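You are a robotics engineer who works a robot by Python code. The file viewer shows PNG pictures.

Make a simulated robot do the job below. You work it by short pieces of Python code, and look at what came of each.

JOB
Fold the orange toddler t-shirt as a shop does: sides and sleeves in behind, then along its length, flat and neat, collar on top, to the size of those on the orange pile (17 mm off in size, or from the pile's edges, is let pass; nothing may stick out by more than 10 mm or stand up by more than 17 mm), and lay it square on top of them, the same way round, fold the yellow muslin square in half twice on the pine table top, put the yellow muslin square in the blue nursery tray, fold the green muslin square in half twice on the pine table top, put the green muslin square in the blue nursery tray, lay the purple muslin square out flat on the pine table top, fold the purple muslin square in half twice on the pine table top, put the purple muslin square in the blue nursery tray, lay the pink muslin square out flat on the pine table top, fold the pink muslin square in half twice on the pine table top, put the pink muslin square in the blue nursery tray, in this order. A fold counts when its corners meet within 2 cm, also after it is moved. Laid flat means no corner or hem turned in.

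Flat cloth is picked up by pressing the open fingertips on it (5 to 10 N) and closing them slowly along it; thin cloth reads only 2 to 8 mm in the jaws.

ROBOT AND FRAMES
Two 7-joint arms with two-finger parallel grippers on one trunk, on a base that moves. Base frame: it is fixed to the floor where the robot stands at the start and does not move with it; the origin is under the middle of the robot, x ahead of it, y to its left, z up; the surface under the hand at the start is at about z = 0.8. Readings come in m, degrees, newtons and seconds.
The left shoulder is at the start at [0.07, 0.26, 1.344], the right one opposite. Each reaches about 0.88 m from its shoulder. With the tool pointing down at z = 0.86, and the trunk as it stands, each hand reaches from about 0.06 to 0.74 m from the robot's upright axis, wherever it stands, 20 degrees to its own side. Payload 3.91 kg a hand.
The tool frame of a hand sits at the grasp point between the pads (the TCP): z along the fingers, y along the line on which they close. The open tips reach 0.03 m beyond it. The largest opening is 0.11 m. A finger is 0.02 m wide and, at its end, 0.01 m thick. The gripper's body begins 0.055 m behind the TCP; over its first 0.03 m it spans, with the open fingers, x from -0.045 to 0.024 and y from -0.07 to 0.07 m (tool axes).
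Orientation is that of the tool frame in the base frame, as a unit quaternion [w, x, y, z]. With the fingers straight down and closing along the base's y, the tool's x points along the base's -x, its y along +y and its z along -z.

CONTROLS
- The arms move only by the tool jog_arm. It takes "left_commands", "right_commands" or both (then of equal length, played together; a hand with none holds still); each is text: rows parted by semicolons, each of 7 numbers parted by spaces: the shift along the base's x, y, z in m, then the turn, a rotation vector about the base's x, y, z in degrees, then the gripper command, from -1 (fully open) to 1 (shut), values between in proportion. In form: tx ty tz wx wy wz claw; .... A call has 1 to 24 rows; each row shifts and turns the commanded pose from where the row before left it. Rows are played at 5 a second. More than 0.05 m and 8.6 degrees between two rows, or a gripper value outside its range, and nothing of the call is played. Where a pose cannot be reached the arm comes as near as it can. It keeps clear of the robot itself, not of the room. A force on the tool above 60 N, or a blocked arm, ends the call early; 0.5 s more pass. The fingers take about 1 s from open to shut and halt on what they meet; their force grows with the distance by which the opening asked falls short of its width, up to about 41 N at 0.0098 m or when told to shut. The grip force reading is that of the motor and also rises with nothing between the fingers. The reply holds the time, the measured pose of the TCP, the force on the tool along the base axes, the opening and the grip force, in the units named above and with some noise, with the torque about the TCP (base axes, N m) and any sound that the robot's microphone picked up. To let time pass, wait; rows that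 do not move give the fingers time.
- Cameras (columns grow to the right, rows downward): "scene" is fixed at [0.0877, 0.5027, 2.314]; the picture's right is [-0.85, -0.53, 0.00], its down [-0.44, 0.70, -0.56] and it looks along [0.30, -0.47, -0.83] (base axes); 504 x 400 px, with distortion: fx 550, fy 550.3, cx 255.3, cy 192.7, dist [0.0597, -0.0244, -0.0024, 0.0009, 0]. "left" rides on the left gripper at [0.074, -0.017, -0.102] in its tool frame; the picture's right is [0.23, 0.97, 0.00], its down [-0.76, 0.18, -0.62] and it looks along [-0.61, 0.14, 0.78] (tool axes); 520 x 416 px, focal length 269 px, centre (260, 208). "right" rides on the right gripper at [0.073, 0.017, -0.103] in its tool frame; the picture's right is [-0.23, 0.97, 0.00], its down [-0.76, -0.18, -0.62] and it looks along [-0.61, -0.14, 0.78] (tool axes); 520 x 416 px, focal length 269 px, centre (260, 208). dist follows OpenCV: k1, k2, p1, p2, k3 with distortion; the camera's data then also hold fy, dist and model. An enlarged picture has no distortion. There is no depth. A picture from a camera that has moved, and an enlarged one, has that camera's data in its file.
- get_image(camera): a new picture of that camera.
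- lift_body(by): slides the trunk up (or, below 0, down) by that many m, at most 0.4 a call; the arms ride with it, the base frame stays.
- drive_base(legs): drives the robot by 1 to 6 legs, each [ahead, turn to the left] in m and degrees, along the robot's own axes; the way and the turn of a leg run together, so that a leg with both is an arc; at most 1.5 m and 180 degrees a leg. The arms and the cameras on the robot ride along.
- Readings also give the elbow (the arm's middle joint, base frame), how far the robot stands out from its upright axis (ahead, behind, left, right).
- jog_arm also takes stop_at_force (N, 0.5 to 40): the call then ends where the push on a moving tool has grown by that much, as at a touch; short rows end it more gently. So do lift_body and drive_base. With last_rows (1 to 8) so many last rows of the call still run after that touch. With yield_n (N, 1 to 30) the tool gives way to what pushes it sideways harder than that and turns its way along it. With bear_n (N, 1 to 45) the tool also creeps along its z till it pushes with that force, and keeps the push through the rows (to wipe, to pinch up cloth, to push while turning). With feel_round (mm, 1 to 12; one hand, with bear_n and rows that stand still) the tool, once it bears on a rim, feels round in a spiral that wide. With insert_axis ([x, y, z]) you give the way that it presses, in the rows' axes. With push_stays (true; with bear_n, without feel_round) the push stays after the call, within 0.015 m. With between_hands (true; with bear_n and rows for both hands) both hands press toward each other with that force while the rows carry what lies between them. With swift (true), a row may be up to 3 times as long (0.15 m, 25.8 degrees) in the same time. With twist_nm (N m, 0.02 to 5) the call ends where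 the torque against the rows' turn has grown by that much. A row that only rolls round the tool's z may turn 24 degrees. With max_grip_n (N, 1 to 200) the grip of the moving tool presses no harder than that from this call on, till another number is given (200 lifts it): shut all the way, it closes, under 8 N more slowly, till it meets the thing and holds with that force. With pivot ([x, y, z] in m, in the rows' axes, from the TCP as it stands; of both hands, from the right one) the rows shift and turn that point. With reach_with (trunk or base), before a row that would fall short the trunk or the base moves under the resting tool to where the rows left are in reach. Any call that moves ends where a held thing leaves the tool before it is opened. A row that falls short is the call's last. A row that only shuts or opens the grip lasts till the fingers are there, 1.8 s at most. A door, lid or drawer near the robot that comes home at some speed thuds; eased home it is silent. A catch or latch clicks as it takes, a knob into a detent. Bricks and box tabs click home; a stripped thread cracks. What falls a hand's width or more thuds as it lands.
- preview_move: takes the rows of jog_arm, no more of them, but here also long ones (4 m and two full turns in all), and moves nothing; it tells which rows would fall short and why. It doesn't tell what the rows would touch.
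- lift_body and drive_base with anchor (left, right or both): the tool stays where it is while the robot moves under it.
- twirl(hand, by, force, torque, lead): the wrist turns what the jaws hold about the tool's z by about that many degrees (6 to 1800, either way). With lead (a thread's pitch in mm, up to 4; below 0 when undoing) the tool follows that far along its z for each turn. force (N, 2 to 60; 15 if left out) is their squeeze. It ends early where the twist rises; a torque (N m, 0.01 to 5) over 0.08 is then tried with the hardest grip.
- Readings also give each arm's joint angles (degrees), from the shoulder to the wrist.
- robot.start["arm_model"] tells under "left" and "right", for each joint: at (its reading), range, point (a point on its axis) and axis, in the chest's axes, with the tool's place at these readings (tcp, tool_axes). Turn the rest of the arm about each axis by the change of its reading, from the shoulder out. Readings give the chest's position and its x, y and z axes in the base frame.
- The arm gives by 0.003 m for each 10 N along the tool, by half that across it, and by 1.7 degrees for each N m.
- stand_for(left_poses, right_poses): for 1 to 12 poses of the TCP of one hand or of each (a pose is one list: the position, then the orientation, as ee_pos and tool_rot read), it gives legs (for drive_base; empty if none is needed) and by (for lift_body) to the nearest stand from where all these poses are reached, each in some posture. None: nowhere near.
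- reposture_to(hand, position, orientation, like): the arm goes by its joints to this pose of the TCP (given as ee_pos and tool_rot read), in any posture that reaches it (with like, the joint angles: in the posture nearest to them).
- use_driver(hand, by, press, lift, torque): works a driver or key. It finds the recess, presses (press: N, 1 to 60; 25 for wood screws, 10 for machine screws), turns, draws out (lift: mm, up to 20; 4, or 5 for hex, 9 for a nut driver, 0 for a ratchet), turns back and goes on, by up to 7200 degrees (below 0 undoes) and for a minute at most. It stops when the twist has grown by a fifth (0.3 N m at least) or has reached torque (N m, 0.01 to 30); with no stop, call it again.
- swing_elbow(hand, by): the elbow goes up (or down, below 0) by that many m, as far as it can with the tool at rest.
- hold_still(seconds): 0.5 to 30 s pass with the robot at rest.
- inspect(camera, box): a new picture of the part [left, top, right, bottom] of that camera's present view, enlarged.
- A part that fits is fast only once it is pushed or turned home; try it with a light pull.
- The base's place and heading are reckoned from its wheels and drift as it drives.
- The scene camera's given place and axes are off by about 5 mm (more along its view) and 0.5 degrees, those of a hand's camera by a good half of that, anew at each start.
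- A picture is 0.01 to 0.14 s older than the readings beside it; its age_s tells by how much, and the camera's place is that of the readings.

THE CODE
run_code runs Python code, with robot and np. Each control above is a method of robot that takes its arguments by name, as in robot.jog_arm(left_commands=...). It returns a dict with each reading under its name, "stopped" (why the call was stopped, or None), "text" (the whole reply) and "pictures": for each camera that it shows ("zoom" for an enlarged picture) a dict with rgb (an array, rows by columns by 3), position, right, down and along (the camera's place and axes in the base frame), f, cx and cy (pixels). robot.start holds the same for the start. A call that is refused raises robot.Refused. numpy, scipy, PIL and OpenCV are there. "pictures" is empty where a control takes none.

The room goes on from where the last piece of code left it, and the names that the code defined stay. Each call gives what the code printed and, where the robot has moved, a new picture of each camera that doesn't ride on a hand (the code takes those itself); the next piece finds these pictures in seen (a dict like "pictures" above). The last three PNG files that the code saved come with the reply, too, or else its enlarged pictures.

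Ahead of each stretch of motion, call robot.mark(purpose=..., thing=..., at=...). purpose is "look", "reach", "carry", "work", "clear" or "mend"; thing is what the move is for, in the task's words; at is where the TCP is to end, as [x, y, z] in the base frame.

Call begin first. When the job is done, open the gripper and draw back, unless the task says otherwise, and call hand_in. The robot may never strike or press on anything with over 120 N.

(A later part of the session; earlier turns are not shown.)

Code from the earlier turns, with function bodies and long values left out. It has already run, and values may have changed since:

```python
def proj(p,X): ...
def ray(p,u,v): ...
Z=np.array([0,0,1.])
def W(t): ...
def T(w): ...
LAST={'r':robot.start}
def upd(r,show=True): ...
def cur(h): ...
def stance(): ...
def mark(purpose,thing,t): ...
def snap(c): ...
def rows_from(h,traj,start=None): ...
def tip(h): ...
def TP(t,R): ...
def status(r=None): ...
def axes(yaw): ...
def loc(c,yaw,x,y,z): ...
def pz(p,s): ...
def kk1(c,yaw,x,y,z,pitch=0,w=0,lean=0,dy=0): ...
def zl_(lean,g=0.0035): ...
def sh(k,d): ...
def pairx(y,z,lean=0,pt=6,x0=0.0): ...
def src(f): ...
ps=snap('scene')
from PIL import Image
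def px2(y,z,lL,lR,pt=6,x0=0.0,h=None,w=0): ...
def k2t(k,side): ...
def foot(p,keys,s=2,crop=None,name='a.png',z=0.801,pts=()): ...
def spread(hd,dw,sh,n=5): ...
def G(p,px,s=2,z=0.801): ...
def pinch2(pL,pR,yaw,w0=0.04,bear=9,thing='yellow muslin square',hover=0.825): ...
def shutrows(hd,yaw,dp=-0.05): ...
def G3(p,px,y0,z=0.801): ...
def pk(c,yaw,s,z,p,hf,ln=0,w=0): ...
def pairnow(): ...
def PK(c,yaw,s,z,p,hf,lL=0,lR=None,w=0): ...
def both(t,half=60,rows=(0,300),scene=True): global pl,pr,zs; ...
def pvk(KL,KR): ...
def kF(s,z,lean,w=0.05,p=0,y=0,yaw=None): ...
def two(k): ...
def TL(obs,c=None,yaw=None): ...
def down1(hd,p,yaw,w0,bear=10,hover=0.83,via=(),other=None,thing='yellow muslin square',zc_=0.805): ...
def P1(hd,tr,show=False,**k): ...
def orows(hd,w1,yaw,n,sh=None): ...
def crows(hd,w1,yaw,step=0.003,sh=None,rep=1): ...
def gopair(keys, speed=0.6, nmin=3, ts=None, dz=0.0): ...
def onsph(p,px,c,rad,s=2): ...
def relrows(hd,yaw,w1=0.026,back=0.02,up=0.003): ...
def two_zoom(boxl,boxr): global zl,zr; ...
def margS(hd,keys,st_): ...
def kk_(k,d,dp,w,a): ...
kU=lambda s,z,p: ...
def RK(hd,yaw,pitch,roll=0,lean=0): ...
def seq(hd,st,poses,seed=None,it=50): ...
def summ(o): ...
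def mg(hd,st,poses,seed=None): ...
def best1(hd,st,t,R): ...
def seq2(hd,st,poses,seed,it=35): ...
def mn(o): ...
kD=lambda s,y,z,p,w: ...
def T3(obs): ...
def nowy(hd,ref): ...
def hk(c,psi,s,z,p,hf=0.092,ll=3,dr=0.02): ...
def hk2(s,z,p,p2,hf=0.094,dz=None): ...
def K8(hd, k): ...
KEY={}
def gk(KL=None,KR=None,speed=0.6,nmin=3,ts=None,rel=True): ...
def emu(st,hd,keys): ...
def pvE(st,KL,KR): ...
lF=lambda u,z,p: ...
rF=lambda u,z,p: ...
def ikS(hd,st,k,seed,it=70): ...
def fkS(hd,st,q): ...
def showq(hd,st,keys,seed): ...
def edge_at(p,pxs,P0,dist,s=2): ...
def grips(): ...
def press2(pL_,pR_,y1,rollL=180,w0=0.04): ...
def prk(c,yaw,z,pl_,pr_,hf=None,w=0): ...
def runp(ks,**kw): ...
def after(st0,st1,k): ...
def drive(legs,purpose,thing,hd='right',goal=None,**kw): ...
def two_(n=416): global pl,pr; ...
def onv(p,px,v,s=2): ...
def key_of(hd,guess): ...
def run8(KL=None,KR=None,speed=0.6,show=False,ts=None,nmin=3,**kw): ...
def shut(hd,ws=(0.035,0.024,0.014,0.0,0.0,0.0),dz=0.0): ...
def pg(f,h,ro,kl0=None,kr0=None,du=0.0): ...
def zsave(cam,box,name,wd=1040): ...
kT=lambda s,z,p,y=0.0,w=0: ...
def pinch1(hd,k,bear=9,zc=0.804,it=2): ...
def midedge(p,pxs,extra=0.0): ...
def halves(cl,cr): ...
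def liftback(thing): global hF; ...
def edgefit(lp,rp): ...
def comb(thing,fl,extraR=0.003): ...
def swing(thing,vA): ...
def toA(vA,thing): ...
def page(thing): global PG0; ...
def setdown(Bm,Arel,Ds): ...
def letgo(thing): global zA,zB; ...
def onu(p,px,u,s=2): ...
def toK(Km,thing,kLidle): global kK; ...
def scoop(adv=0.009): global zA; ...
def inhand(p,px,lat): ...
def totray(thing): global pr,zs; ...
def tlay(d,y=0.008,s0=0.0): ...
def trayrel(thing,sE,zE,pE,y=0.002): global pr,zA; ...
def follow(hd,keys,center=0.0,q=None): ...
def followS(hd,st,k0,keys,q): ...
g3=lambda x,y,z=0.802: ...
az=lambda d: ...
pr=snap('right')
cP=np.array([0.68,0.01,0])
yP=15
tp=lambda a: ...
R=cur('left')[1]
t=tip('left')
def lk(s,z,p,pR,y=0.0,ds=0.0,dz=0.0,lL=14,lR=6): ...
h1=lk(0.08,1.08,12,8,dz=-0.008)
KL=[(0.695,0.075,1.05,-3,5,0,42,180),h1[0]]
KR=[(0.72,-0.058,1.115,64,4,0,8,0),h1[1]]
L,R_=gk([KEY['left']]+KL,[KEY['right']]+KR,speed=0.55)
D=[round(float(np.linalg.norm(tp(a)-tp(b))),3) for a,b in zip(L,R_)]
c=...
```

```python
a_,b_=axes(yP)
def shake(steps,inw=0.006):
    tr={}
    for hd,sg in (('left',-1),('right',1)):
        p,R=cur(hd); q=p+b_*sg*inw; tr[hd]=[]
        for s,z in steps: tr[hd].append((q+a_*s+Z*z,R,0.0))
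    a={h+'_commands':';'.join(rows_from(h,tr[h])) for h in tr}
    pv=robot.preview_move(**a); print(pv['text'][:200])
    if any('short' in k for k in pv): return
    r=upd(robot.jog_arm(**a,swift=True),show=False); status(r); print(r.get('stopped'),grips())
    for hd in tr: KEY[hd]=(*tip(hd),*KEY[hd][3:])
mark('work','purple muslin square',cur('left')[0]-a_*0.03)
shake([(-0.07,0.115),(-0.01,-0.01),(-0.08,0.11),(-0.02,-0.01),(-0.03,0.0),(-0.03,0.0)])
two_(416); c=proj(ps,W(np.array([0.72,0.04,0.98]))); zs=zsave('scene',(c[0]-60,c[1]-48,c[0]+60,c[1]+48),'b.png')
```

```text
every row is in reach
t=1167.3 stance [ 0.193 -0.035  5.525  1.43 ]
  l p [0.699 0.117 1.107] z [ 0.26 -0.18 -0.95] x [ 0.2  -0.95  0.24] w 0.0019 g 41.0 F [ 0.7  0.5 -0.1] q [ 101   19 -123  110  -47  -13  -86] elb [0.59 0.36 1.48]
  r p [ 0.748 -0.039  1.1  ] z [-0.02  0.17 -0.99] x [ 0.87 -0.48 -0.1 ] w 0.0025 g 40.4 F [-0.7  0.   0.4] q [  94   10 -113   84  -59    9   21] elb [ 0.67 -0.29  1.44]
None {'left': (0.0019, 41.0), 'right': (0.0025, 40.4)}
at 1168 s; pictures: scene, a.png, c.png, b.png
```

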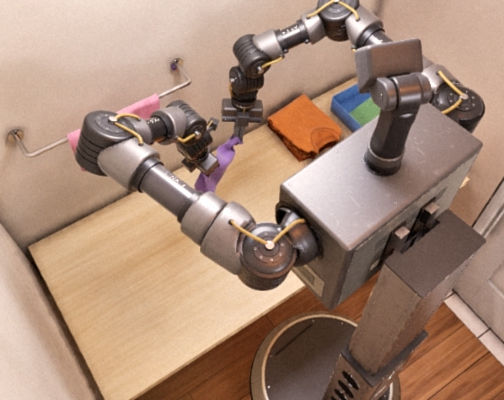

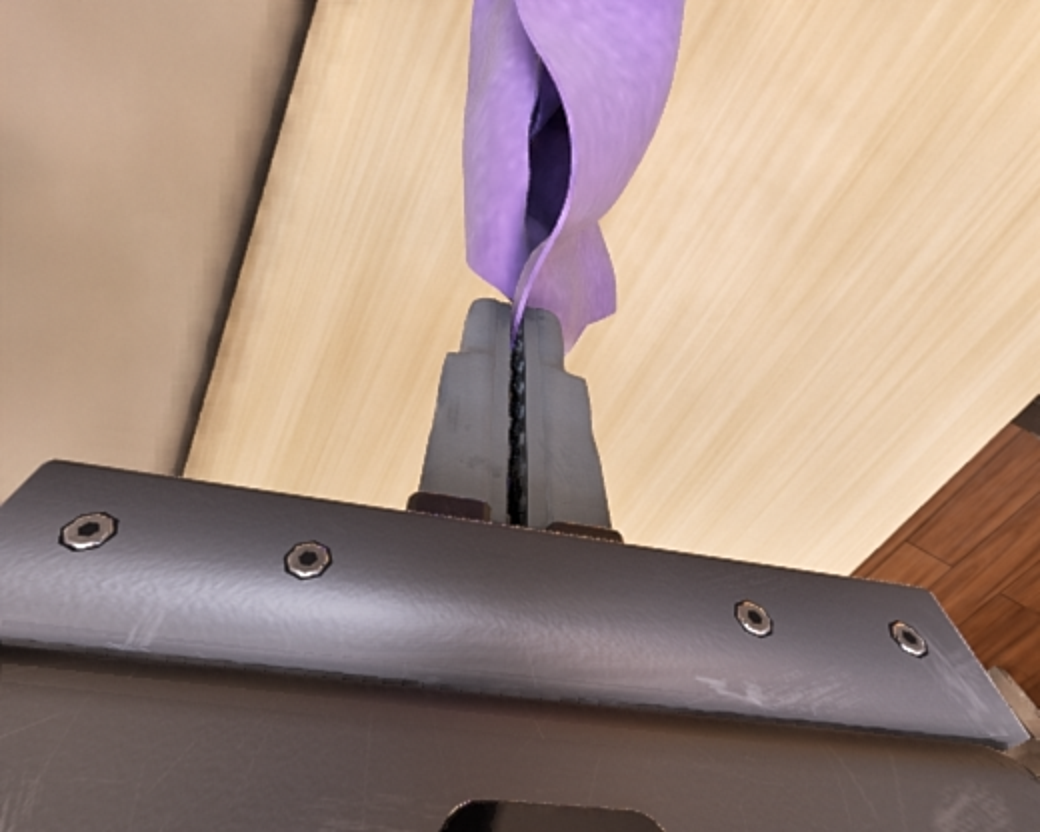

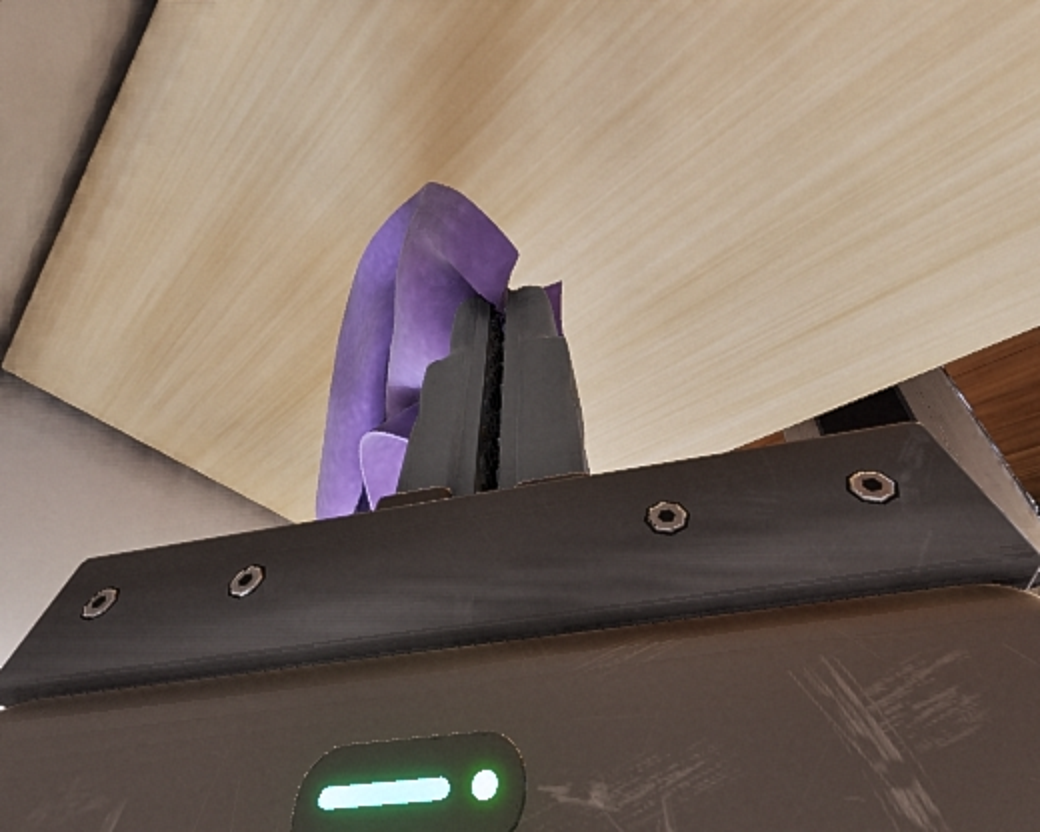

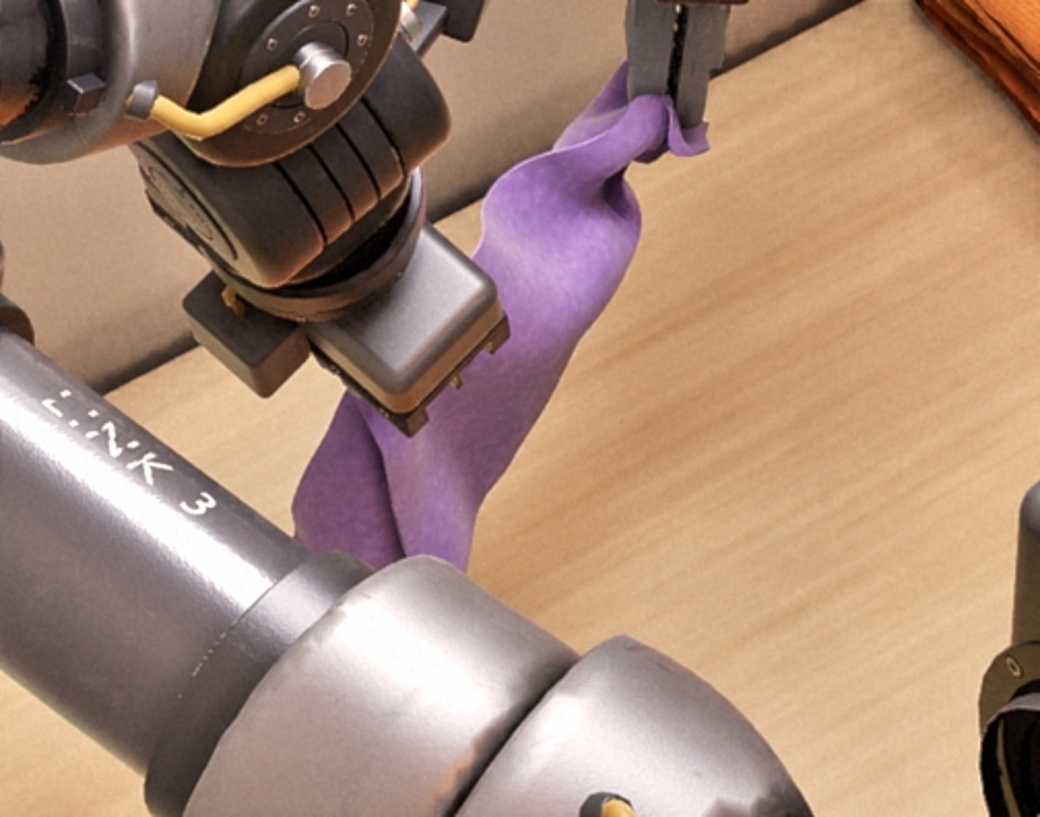

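```python
KEY['left']=key_of('left',KEY['left']); KEY['right']=key_of('right',KEY['right']); print(np.round(KEY['left'],3),np.round(KEY['right'],3))
KL=[(0.69,0.10,1.10,12,8,0,18,150),(0.655,0.05,1.14,6,3,0,30,80),(0.62,-0.02,1.17,0,0,0,45,0)]
KR=[(0.735,-0.085,1.085,52,6,0.03,14,0),(0.68,-0.17,1.05,28,3,0.035,40,0),(0.62,-0.23,1.01,0,0,0.035,70,0)]
follow('left',KL); follow('right',KR); print(pvE(stance(),KL,KR))
```

```text
[  0.707   0.111   1.078  15.089  11.904   0.     14.    180.144] [ 0.747 -0.034  1.07  60.294  7.781  0.     6.     0.038]
0 [0.698 0.116 1.108] [ 101.   19. -122.  110.  -47.  -13.  -84.] elb [0.589 0.363 1.481] e0.000
4 [0.692 0.114 1.117] [ 101.   21. -120.  111.  -47.  -11.  -74.] elb [0.585 0.374 1.481] e0.000
8 [0.684 0.108 1.128] [ 100.   23. -117.  112.  -47.   -8.  -59.] elb [0.58  0.387 1.479] e0.000
12 [0.674 0.098 1.141] [  99.   25. -114.  113.  -47.   -6.  -40.] elb [0.575 0.399 1.473] e0.000
16 [0.663 0.083 1.154] [  98.   27. -110.  115.  -47.   -4.  -18.] elb [0.571 0.409 1.465] e0.000
20 [0.652 0.065 1.166] [  95.   28. -106.  116.  -46.   -3.    5.] elb [0.568 0.416 1.454] e0.000
24 [0.642 0.048 1.175] [  93.   29. -102.  117.  -45.   -2.   27.] elb [0.566 0.42  1.441] e0.000
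28 [0.634 0.031 1.182] [ 90.  29. -99. 118. -44.  -1.  48.] elb [0.566 0.421 1.428] e0.000
32 [0.626 0.016 1.187] [ 88.  29. -97. 118. -42.  -0.  65.] elb [0.566 0.42  1.415] e0.000
36 [0.622 0.005 1.19 ] [ 86.  29. -95. 118. -41.  -0.  77.] elb [0.566 0.418 1.404] e0.000
38 [0.62  0.001 1.191] [ 86.  29. -95. 118. -41.  -0.  81.] elb [0.567 0.417 1.401] e0.000
0 [ 0.747 -0.044  1.102] [  94.   11. -112.   85.  -59.    9.   21.] elb [ 0.667 -0.294  1.446] e0.000
4 [ 0.741 -0.084  1.114] [  94.   18. -111.   89.  -60.   14.   24.] elb [ 0.663 -0.341  1.447] e0.000
8 [ 0.718 -0.141  1.099] [  89.   31. -108.   93.  -56.   20.   27.] elb [ 0.642 -0.424  1.417] e0.000
12 [ 0.681 -0.197  1.068] [  78.   47. -103.   96.  -45.   26.   31.] elb [ 0.583 -0.516  1.364] e0.000
16 [ 0.648 -0.236  1.041] [ 63.  59. -98.  98. -29.  32.  34.] elb [ 0.513 -0.574  1.324] e0.000
20 [ 0.623 -0.256  1.023] [ 50.  63. -95.  98. -12.  37.  37.] elb [ 0.466 -0.597  1.3  ] e0.000
21 [ 0.62  -0.258  1.02 ] [ 48.  64. -95.  98. -10.  37.  37.] elb [ 0.46  -0.598  1.297] e0.000
every row is in reach
at 1170 s; pictures: scene
```

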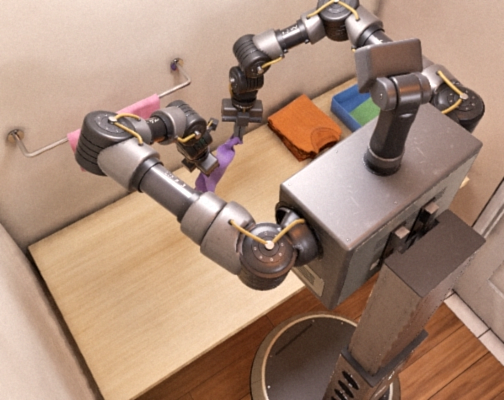

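```python
KL=[(0.69,0.105,1.10,12,8,0,18,150),(0.655,0.075,1.14,6,3,0,30,80),(0.62,0.03,1.17,0,0,0,45,0)]
KR=[(0.735,-0.075,1.085,52,6,0.032,14,0),(0.68,-0.14,1.05,28,3,0.035,40,0),(0.62,-0.185,1.01,0,0,0.035,70,0)]
mark('mend','purple muslin square',K8('right',KR[-1])[0])
p,R=cur('right'); P1('right',[(p+Z*0.002,R,0.02),(p+Z*0.006,R,0.03)]); KEY['right']=(*tip('right'),*KEY['right'][3:5],0.03,*KEY['right'][6:])
run8(KL,KR,speed=0.8,show=True); print(grips())
two_(416); c=proj(ps,W(np.array([0.62,0.0,1.06]))); zs=zsave('scene',(c[0]-60,c[1]-48,c[0]+60,c[1]+48),'b.png')
```

```text
t=1180.4 stance [ 0.193 -0.036  5.525  1.431]
  l p [0.617 0.051 1.194] z [-0.   -0.71 -0.71] x [-0.    0.71 -0.71] w 0.0017 g 41.1 F [ 0.9  0.1 -0.7] q [ 87  36 -96 120 -41   4  77] elb [0.54 0.46 1.41]
  r p [ 0.621 -0.213  1.02 ] z [ 0.    0.94 -0.35] x [ 0.   -0.35 -0.94] w 0.0355 g 0.0 F [0.1 0.3 0. ] q [ 45  60 -91 100 -11  30  38] elb [ 0.47 -0.58  1.28]
{'left': (0.0017, 41.1), 'right': (0.0355, 0.0)}
at 1181 s; pictures: scene, a.png, c.png, b.png
```

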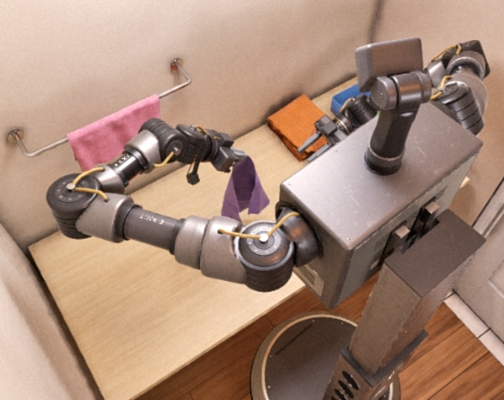

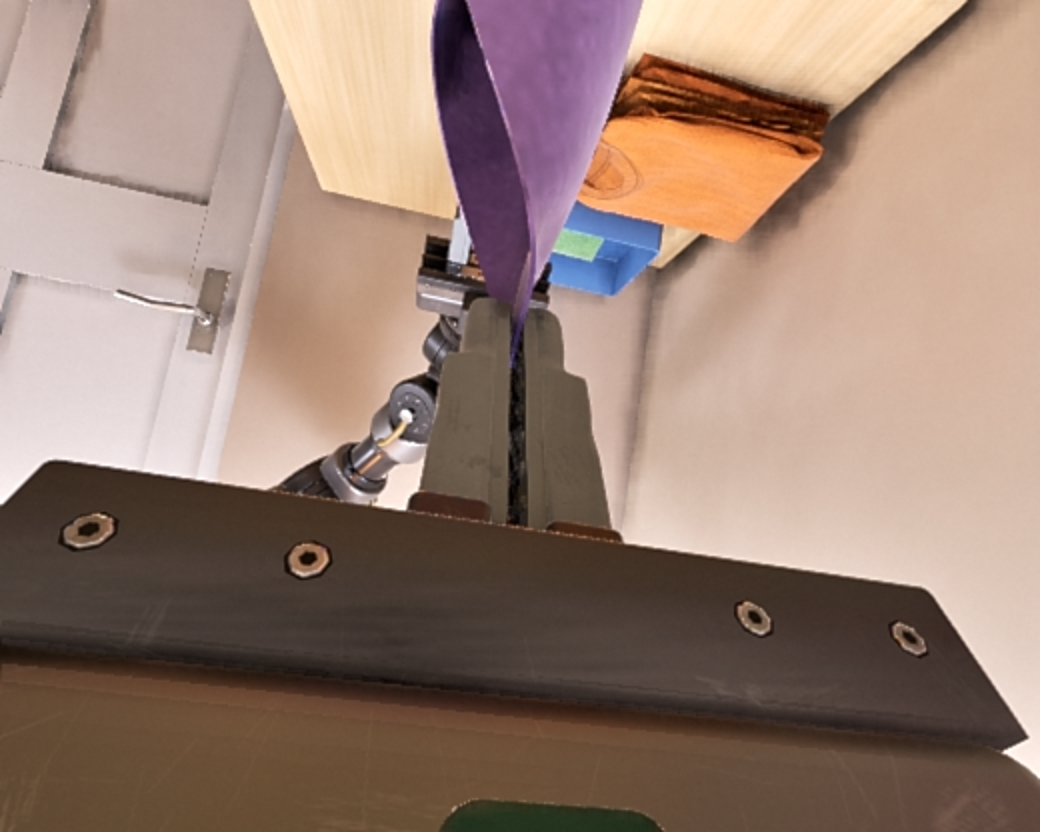

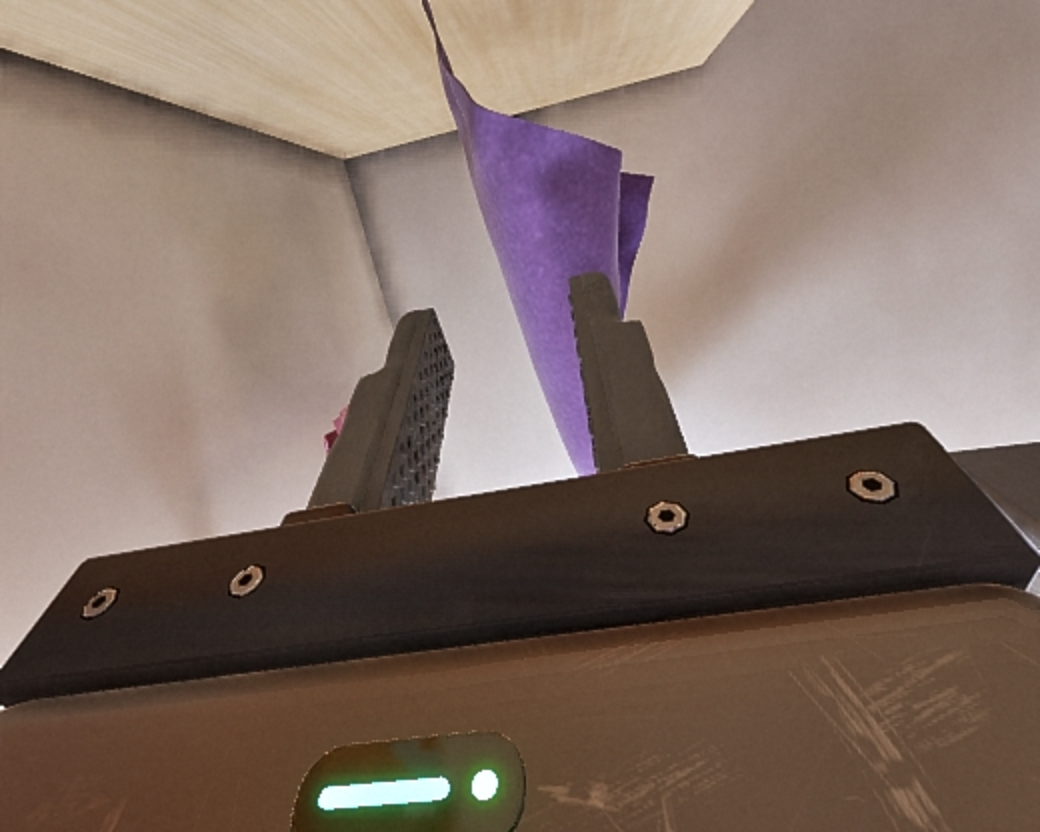

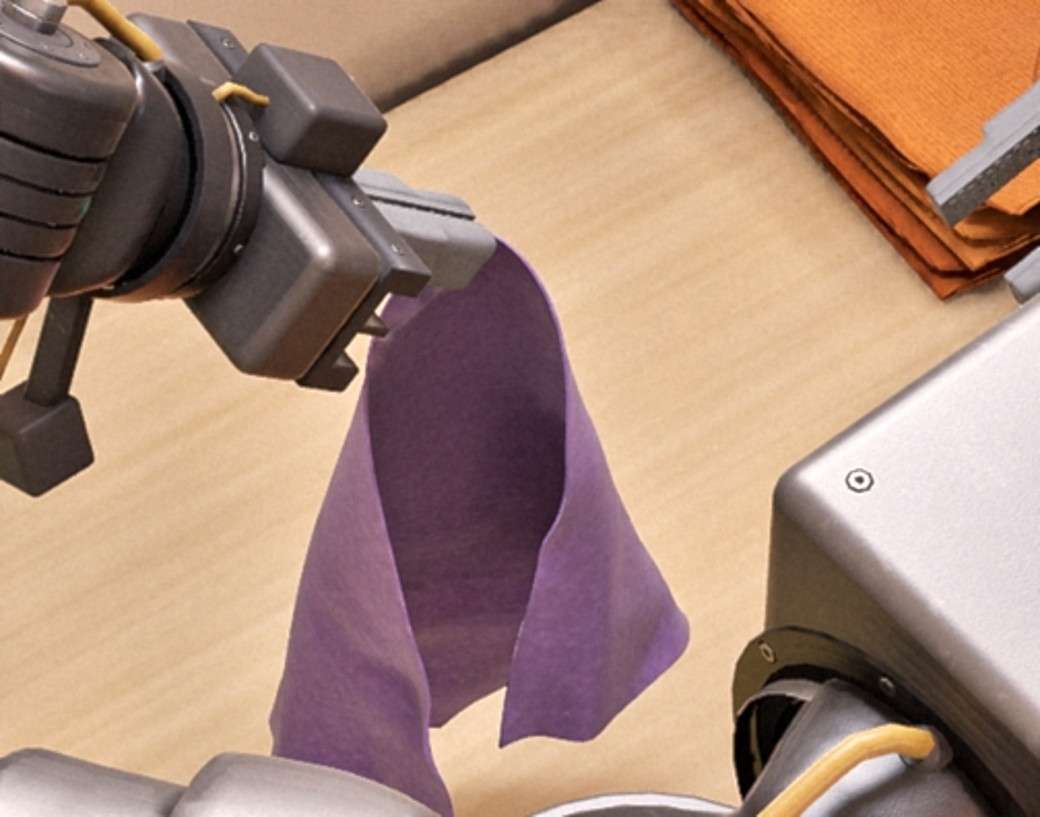

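```python
s_=1040/zs['rgb'].shape[1]
for px in [(622,152),(654,177)]: print(px,T3([(zs,(500,745),s_),(pr,px,2)]))
for px in [(622,152),(654,177)]: print(px,T3([(zs,(453,815),s_),(pr,px,2)]))
print(T3([(zs,(688,635),s_),(pr,(478,103),2)]), T3([(zs,(590,740),s_),(pr,(560,132),2)]))
zB=zsave('right',(195,0,345,150),'c.png',wd=900); zs2=zsave('scene',(210,170,280,240),'b.png',wd=900); print(tip('left'))
```

```text
(622, 152) (array([0.565, 0.043, 0.953]), array([0.007, 0.007]))
(654, 177) (array([0.55 , 0.049, 0.973]), array([0.011, 0.011]))
(622, 152) (array([0.558, 0.07 , 0.948]), array([0.003, 0.003]))
(654, 177) (array([0.542, 0.076, 0.969]), array([0.007, 0.007]))
(array([ 0.614, -0.053,  0.917]), array([0.019, 0.019])) (array([0.583, 0.008, 0.93 ]), array([0.013, 0.013]))
[0.617 0.03  1.172]
at 1184 s; pictures: c.png, b.png
```

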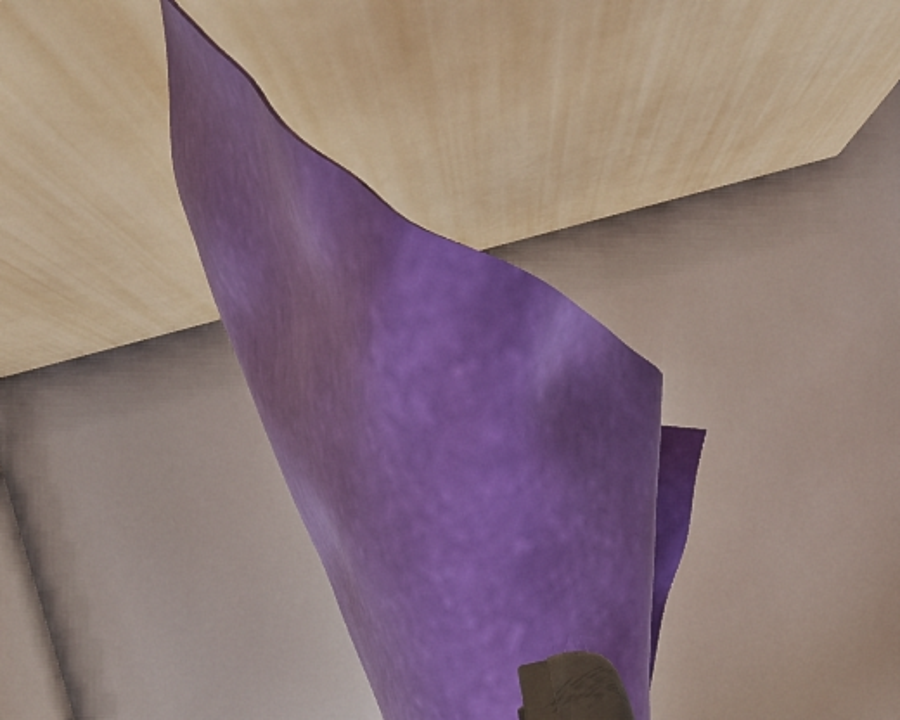

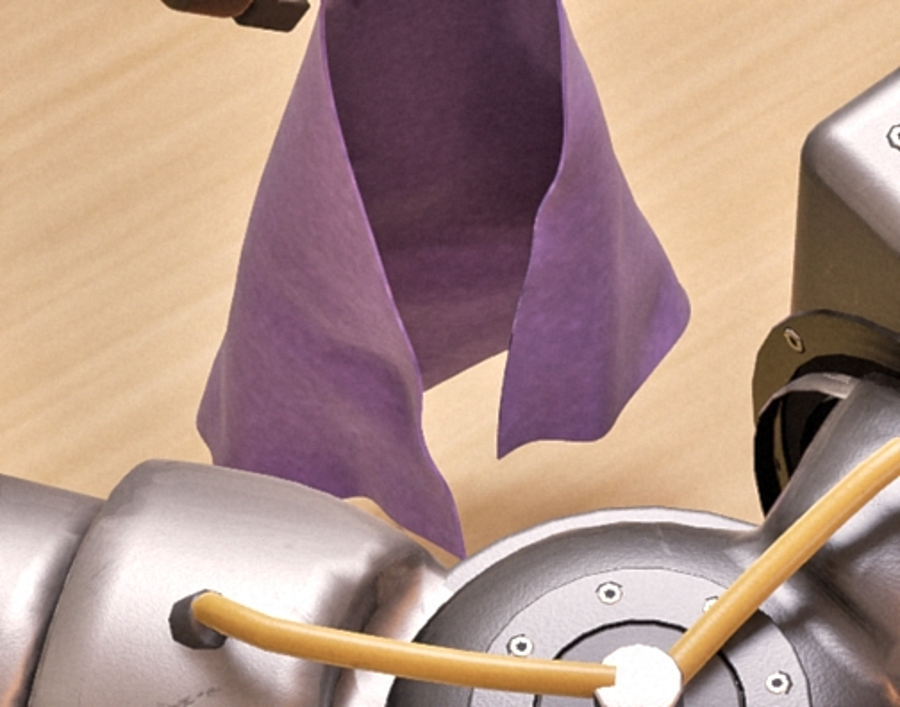

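```python
s2_=900/zs2['rgb'].shape[1]; sB=900/zB['rgb'].shape[1]
print('P1',T3([(zs2,(465,558),s2_),(zB,(706,430),sB)]))
for px in [(498,458),(540,442),(575,442),(600,440),(620,420)]: print(px,T3([(zs2,px,s2_),(zB,(662,373),sB)]))
for px in [(410,222),(480,252),(540,282),(590,315)]: print(px,T3([(zs2,(689,315),s2_),(zB,px,sB)]))
tl=tip('left')
for r_ in (0.195,0.205): print('C3',onsph(zs2,(498,458),tl,r_,s2_).round(3),'P1',onsph(zs2,(465,558),tl,r_,s2_).round(3))
print('left bulge',onsph(zs2,(197,420),tl,0.22,s2_).round(3))
```

```text
P1 (array([0.54 , 0.07 , 0.967]), array([0.002, 0.002]))
(498, 458) (array([0.56 , 0.04 , 0.956]), array([0.005, 0.005]))
(540, 442) (array([0.56 , 0.027, 0.956]), array([0.003, 0.003]))
(575, 442) (array([0.558, 0.019, 0.955]), array([0., 0.]))
(600, 440) (array([0.557, 0.013, 0.955]), array([0.002, 0.002]))
(620, 420) (array([0.558, 0.004, 0.956]), array([0.002, 0.002]))
(410, 222) (array([ 0.602, -0.047,  0.921]), array([0.008, 0.008]))
(480, 252) (array([ 0.593, -0.043,  0.93 ]), array([0.004, 0.004]))
(540, 282) (array([ 0.585, -0.04 ,  0.939]), array([0.001, 0.001]))
(590, 315) (array([ 0.578, -0.036,  0.948]), array([0.001, 0.001]))
C3 [0.547 0.052 0.992] P1 [0.512 0.086 1.018]
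C3 [0.554 0.048 0.978] P1 [0.523 0.08  0.998]
left bulge [0.619 0.108 0.967]
at 1184 s; pictures: none, as the robot has not moved
```

```python
KL=[(0.62,0.035,1.178,-18,0,0,20,55),(0.622,0.045,1.185,-42,0,0,-12,120),(0.625,0.05,1.19,-65,0,0,-40,180)]
KR=[(0.635,-0.18,1.01,8,0,0.035,70,0),(0.655,-0.165,1.01,18,0,0.035,70,0),(0.68,-0.14,1.01,28,0,0.035,70,0)]
follow('left',KL); follow('right',KR); print(pvE(stance(),KL,KR))
```

```text
0 [0.618 0.051 1.194] [ 87.  36. -96. 120. -41.   4.  76.] elb [0.54  0.458 1.412] e0.000
4 [0.619 0.05  1.196] [ 90.  34. -97. 119. -43.   6.  70.] elb [0.548 0.448 1.425] e0.000
8 [0.62  0.049 1.198] [ 93.  31. -99. 118. -46.   8.  60.] elb [0.558 0.432 1.443] e0.000
12 [0.621 0.048 1.201] [  96.   27. -101.  116.  -50.   10.   48.] elb [0.57  0.41  1.465] e0.000
16 [0.623 0.046 1.204] [ 101.   23. -103.  114.  -53.   13.   33.] elb [0.58  0.382 1.491] e0.000
20 [0.623 0.044 1.207] [ 105.   17. -106.  113.  -56.   15.   16.] elb [0.587 0.349 1.517] e0.000
24 [0.623 0.043 1.21 ] [ 109.   12. -109.  112.  -59.   15.   -2.] elb [0.591 0.311 1.544] e0.000
28 [0.622 0.042 1.212] [ 113.    6. -112.  112.  -61.   15.  -20.] elb [0.589 0.271 1.569] e0.000
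32 [0.62  0.041 1.214] [ 116.   -0. -114.  113.  -63.   13.  -38.] elb [0.583 0.232 1.589] e0.000
36 [0.617 0.04  1.214] [ 120.   -6. -116.  115.  -64.   11.  -54.] elb [0.574 0.195 1.604] e0.000
40 [0.615 0.04  1.215] [ 122.  -11. -118.  118.  -65.    7.  -69.] elb [0.564 0.162 1.613] e0.000
44 [0.613 0.04  1.215] [ 124.  -16. -120.  120.  -67.    2.  -81.] elb [0.553 0.132 1.618] e0.000
48 [0.61  0.041 1.214] [ 125.  -20. -121.  123.  -68.   -2.  -91.] elb [0.543 0.107 1.62 ] e0.000
52 [0.609 0.041 1.214] [ 126.  -23. -122.  126.  -69.   -6.  -98.] elb [0.535 0.086 1.618] e0.000
56 [0.608 0.042 1.213] [ 122.  -23. -119.  127.  -77.   -9. -103.] elb [0.546 0.086 1.599] e0.000
57 [0.608 0.042 1.213] [ 122.  -23. -119.  128.  -79.  -10. -104.] elb [0.548 0.086 1.595] e0.000
0 [ 0.627 -0.212  1.02 ] [ 48.  58. -91.  98. -14.  34.  37.] elb [ 0.482 -0.576  1.279] e0.000
4 [ 0.684 -0.174  1.02 ] [  65.   39. -104.   72.  -32.   58.   24.] elb [ 0.587 -0.475  1.29 ] e0.000
5 [ 0.693 -0.165  1.02 ] [  67.   35. -107.   67.  -34.   62.   23.] elb [ 0.601 -0.452  1.294] e0.000
every row is in reach
at 1184 s; pictures: scene
```

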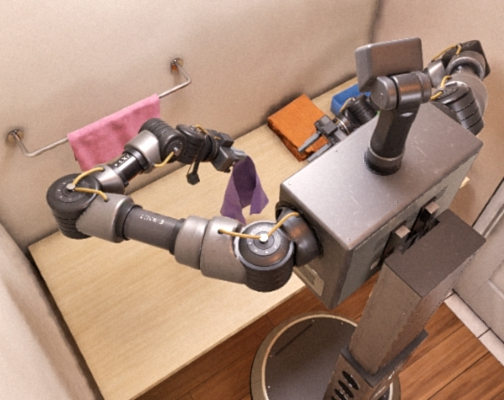

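```python
KL=[(0.625,0.045,1.168,-18,0,0,22,55),(0.64,0.065,1.163,-42,0,0,-4,120),(0.655,0.085,1.16,-65,0,0,-25,180)]
KR=[(0.635,-0.175,1.005,8,0,0.035,70,0),(0.665,-0.15,0.997,18,0,0.035,70,0),(0.70,-0.11,0.99,26,0,0.035,70,0)]
showq('left',stance(),KL,LAST['r']['left_joint angles']); showq('right',stance(),KR,LAST['r']['right_joint angles'])
mark('mend','purple muslin square',K8('right',KR[-1])[0])
run8(KL,KR,speed=0.95,show=True); print(grips())
two_(416); c=proj(ps,W(np.array([0.655,0.05,1.04]))); zs=zsave('scene',(c[0]-60,c[1]-48,c[0]+60,c[1]+48),'b.png')
```

```text
[0.62, 0.04, 1.17, -18.0, 0.0, 0.0, 22.0, 55.0] [  99.   21. -101.  112.  -59.   13.   15.] e0.000 cam [0.71 0.1  1.28] elb [0.58 0.37 1.48]
[0.64, 0.06, 1.16, -42.0, 0.0, 0.0, -4.0, 120.0] [ 111.    4. -114.  111.  -66.   10.  -63.] e0.000 cam [ 0.64 -0.02  1.29] elb [0.59 0.26 1.56]
[0.66, 0.08, 1.16, -65.0, 0.0, 0.0, -25.0, 180.0] [ 115.   -5. -121.  121.  -69.  -10. -129.] e0.000 cam [0.54 0.05 1.25] elb [0.59 0.21 1.58]
[0.64, -0.18, 1.0, 8.0, 0.0, 0.04, 70.0, 0.0] [ 43.  54. -79.  91. -30.  38.  29.] e0.000 cam [ 0.64 -0.33  0.98] elb [ 0.49 -0.56  1.25]
[0.66, -0.15, 1.0, 18.0, 0.0, 0.04, 70.0, 0.0] [ 52.  42. -83.  75. -45.  47.  18.] e0.000 cam [ 0.7  -0.3   0.97] elb [ 0.55 -0.5   1.25]
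[0.7, -0.11, 0.99, 26.0, 0.0, 0.04, 70.0, 0.0] [ 62.  27. -97.  54. -49.  61.  11.] e0.000 cam [ 0.75 -0.25  0.97] elb [ 0.61 -0.4   1.26]
t=1193.3 stance [ 0.193 -0.037  5.525  1.429]
  l p [0.643 0.08  1.187] z [ 0.38  0.18 -0.91] x [-0.82 -0.38 -0.42] w 0.0017 g 40.9 F [ 0.7  0.5 -0.3] q [ 120   -7 -126  122  -61   -8 -128] elb [0.57 0.19 1.6 ]
  r p [ 0.712 -0.136  1.   ] z [-0.41  0.85 -0.34] x [ 0.14 -0.3  -0.94] w 0.0355 g 0.1 F [-0.5  0.1 -0.3] q [  65   30 -108   60  -28   63   27] elb [ 0.61 -0.42  1.27]
{'left': (0.0017, 40.9), 'right': (0.0355, 0.1)}
at 1194 s; pictures: scene, a.png, c.png, b.png
```

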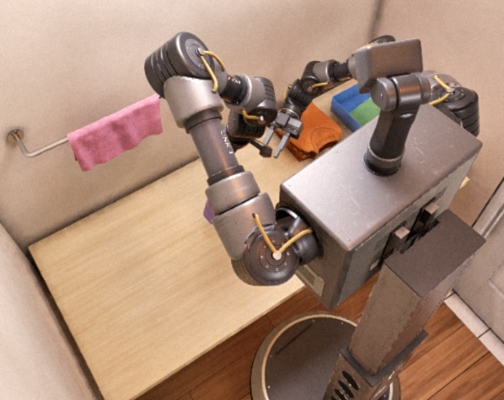

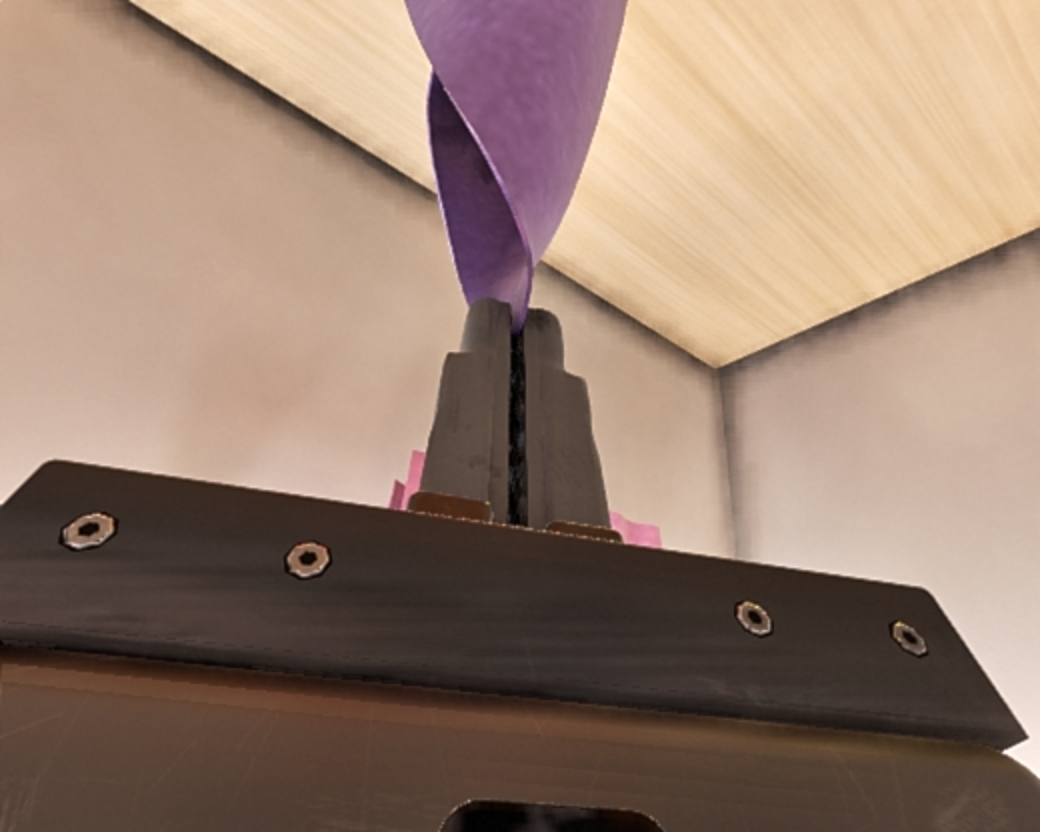

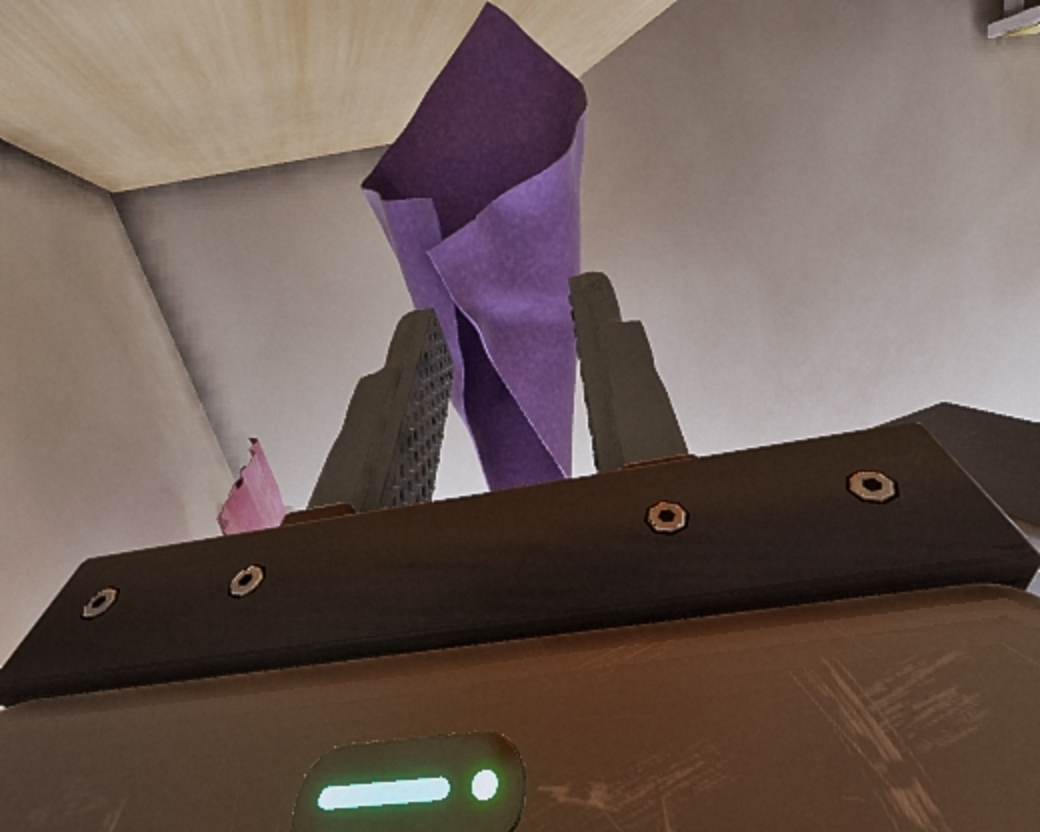

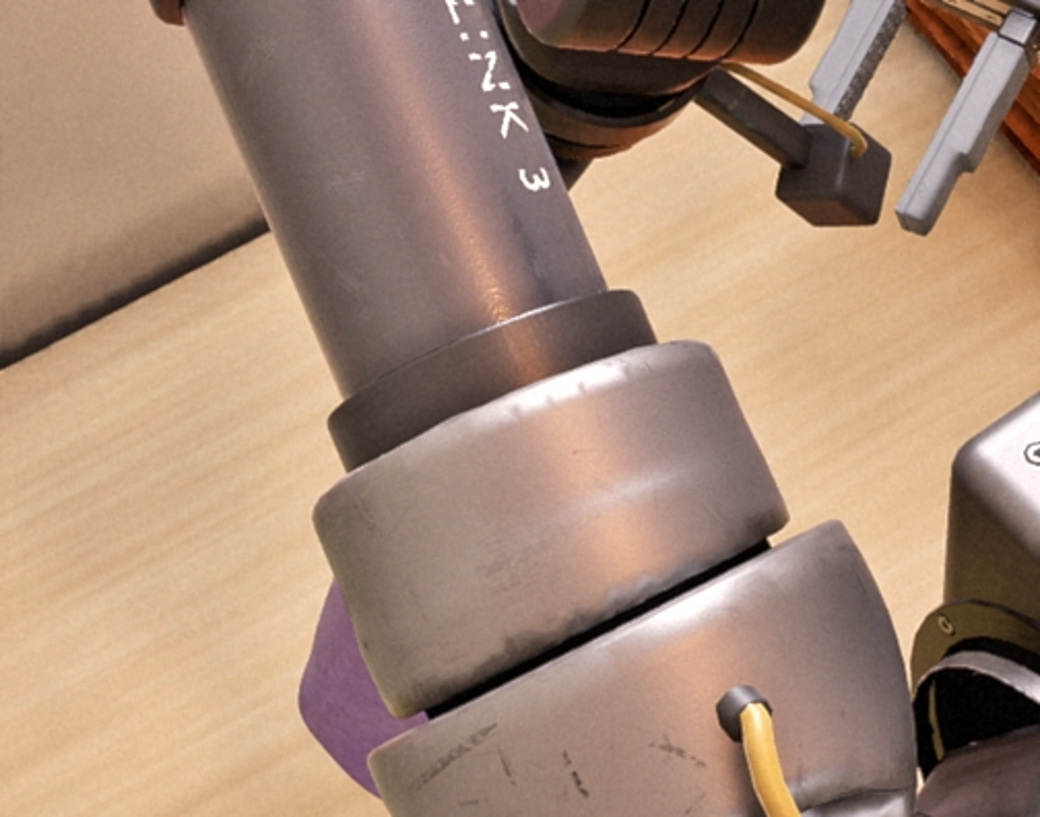

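```python
prP=pr; zP=zsave('right',(170,70,310,210),'c.png',wd=900); tl=tip('left'); print(tl,tip('right'))
o,d=ray(pr,*pz((428,252),2)); o,d=T(o),T(d); d/=np.linalg.norm(d)
for L_ in np.arange(0.2,0.34,0.02): X=o+d*L_; print(round(L_,2),X.round(3),np.linalg.norm(X-tl).round(3),np.linalg.norm((X-tl)[:2]).round(3))
o2,d2=ray(pr,*pz((487,2),2)); o2,d2=T(o2),T(d2); d2/=np.linalg.norm(d2)
for L_ in (0.34,0.38,0.42): X=o2+d2*L_; print('low',X.round(3),np.linalg.norm(X-tl).round(3))
```

```text
[0.655 0.085 1.16 ] [ 0.7  -0.11  0.99]
0.2 [ 0.705 -0.055  0.966] 0.244 0.149
0.22 [ 0.701 -0.036  0.966] 0.233 0.13
0.24 [ 0.697 -0.016  0.966] 0.223 0.11
0.26 [0.693 0.003 0.966] 0.214 0.09
0.28 [0.689 0.023 0.966] 0.207 0.071
0.3 [0.684 0.042 0.965] 0.201 0.052
0.32 [0.68  0.062 0.965] 0.198 0.034
0.34 [0.676 0.082 0.965] 0.196 0.022
low [0.622 0.045 0.856] 0.308
low [0.607 0.079 0.843] 0.32
low [0.593 0.114 0.83 ] 0.337
at 1197 s; pictures: c.png
```

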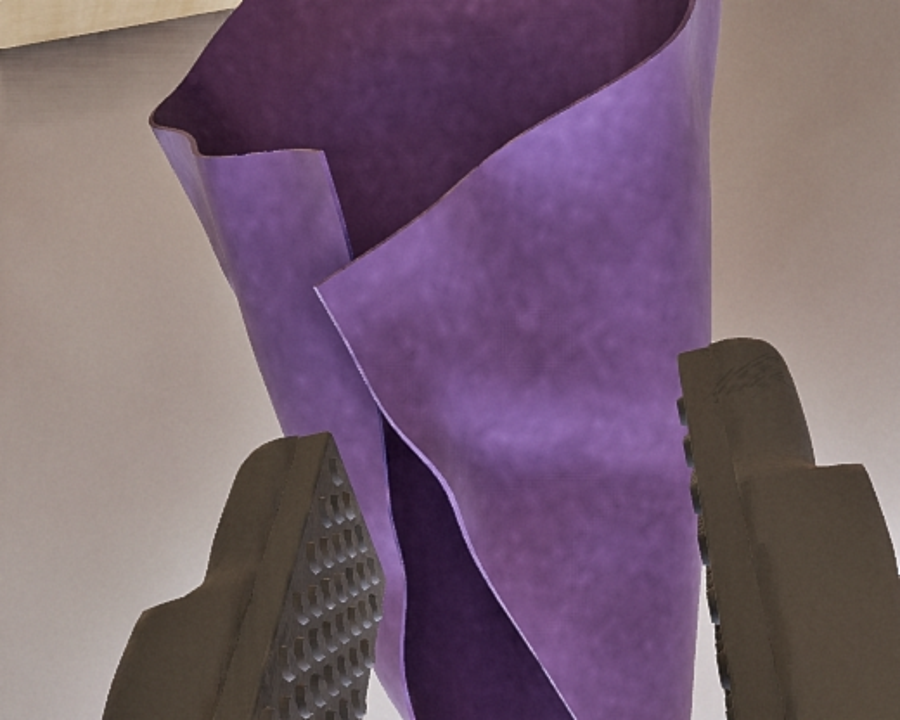

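```python
KR=[(0.718,-0.062,0.985,32,0,0.04,70,0)]
showq('right',stance(),KR,LAST['r']['right_joint angles']); p,R,_=K8('right',KR[0]); print('wrist',(p-R[:,2]*0.22).round(3))
run8(None,KR,speed=0.5,show=True)
pr=snap('right'); Image.fromarray(pr['rgb'][:300]).resize((1040,600),Image.BICUBIC).save('a.png'); zQ=zsave('right',(170,50,340,220),'c.png',wd=900)
```

```text
[0.72, -0.06, 0.98, 32.0, 0.0, 0.04, 70.0, 0.0] [  66.   15. -112.   41.  -35.   74.   20.] e0.000 cam [ 0.78 -0.2   0.96] elb [ 0.63 -0.33  1.27]
wrist [ 0.842 -0.261  1.071]
t=1197.8 stance [ 0.193 -0.037  5.523  1.429]
  l p [0.643 0.08  1.187] z [ 0.38  0.18 -0.91] x [-0.82 -0.39 -0.42] w 0.0017 g 40.9 F [ 0.6  0.4 -0.6] q [ 120   -7 -126  122  -61   -8 -128] elb [0.57 0.19 1.6 ]
  r p [ 0.733 -0.086  0.996] z [-0.5   0.79 -0.35] x [ 0.19 -0.29 -0.94] w 0.0386 g 0.0 F [-0.2  0.4 -0.4] q [  67   16 -115   44  -27   73   27] elb [ 0.63 -0.34  1.27]
at 1198 s; pictures: scene, a.png, c.png
```

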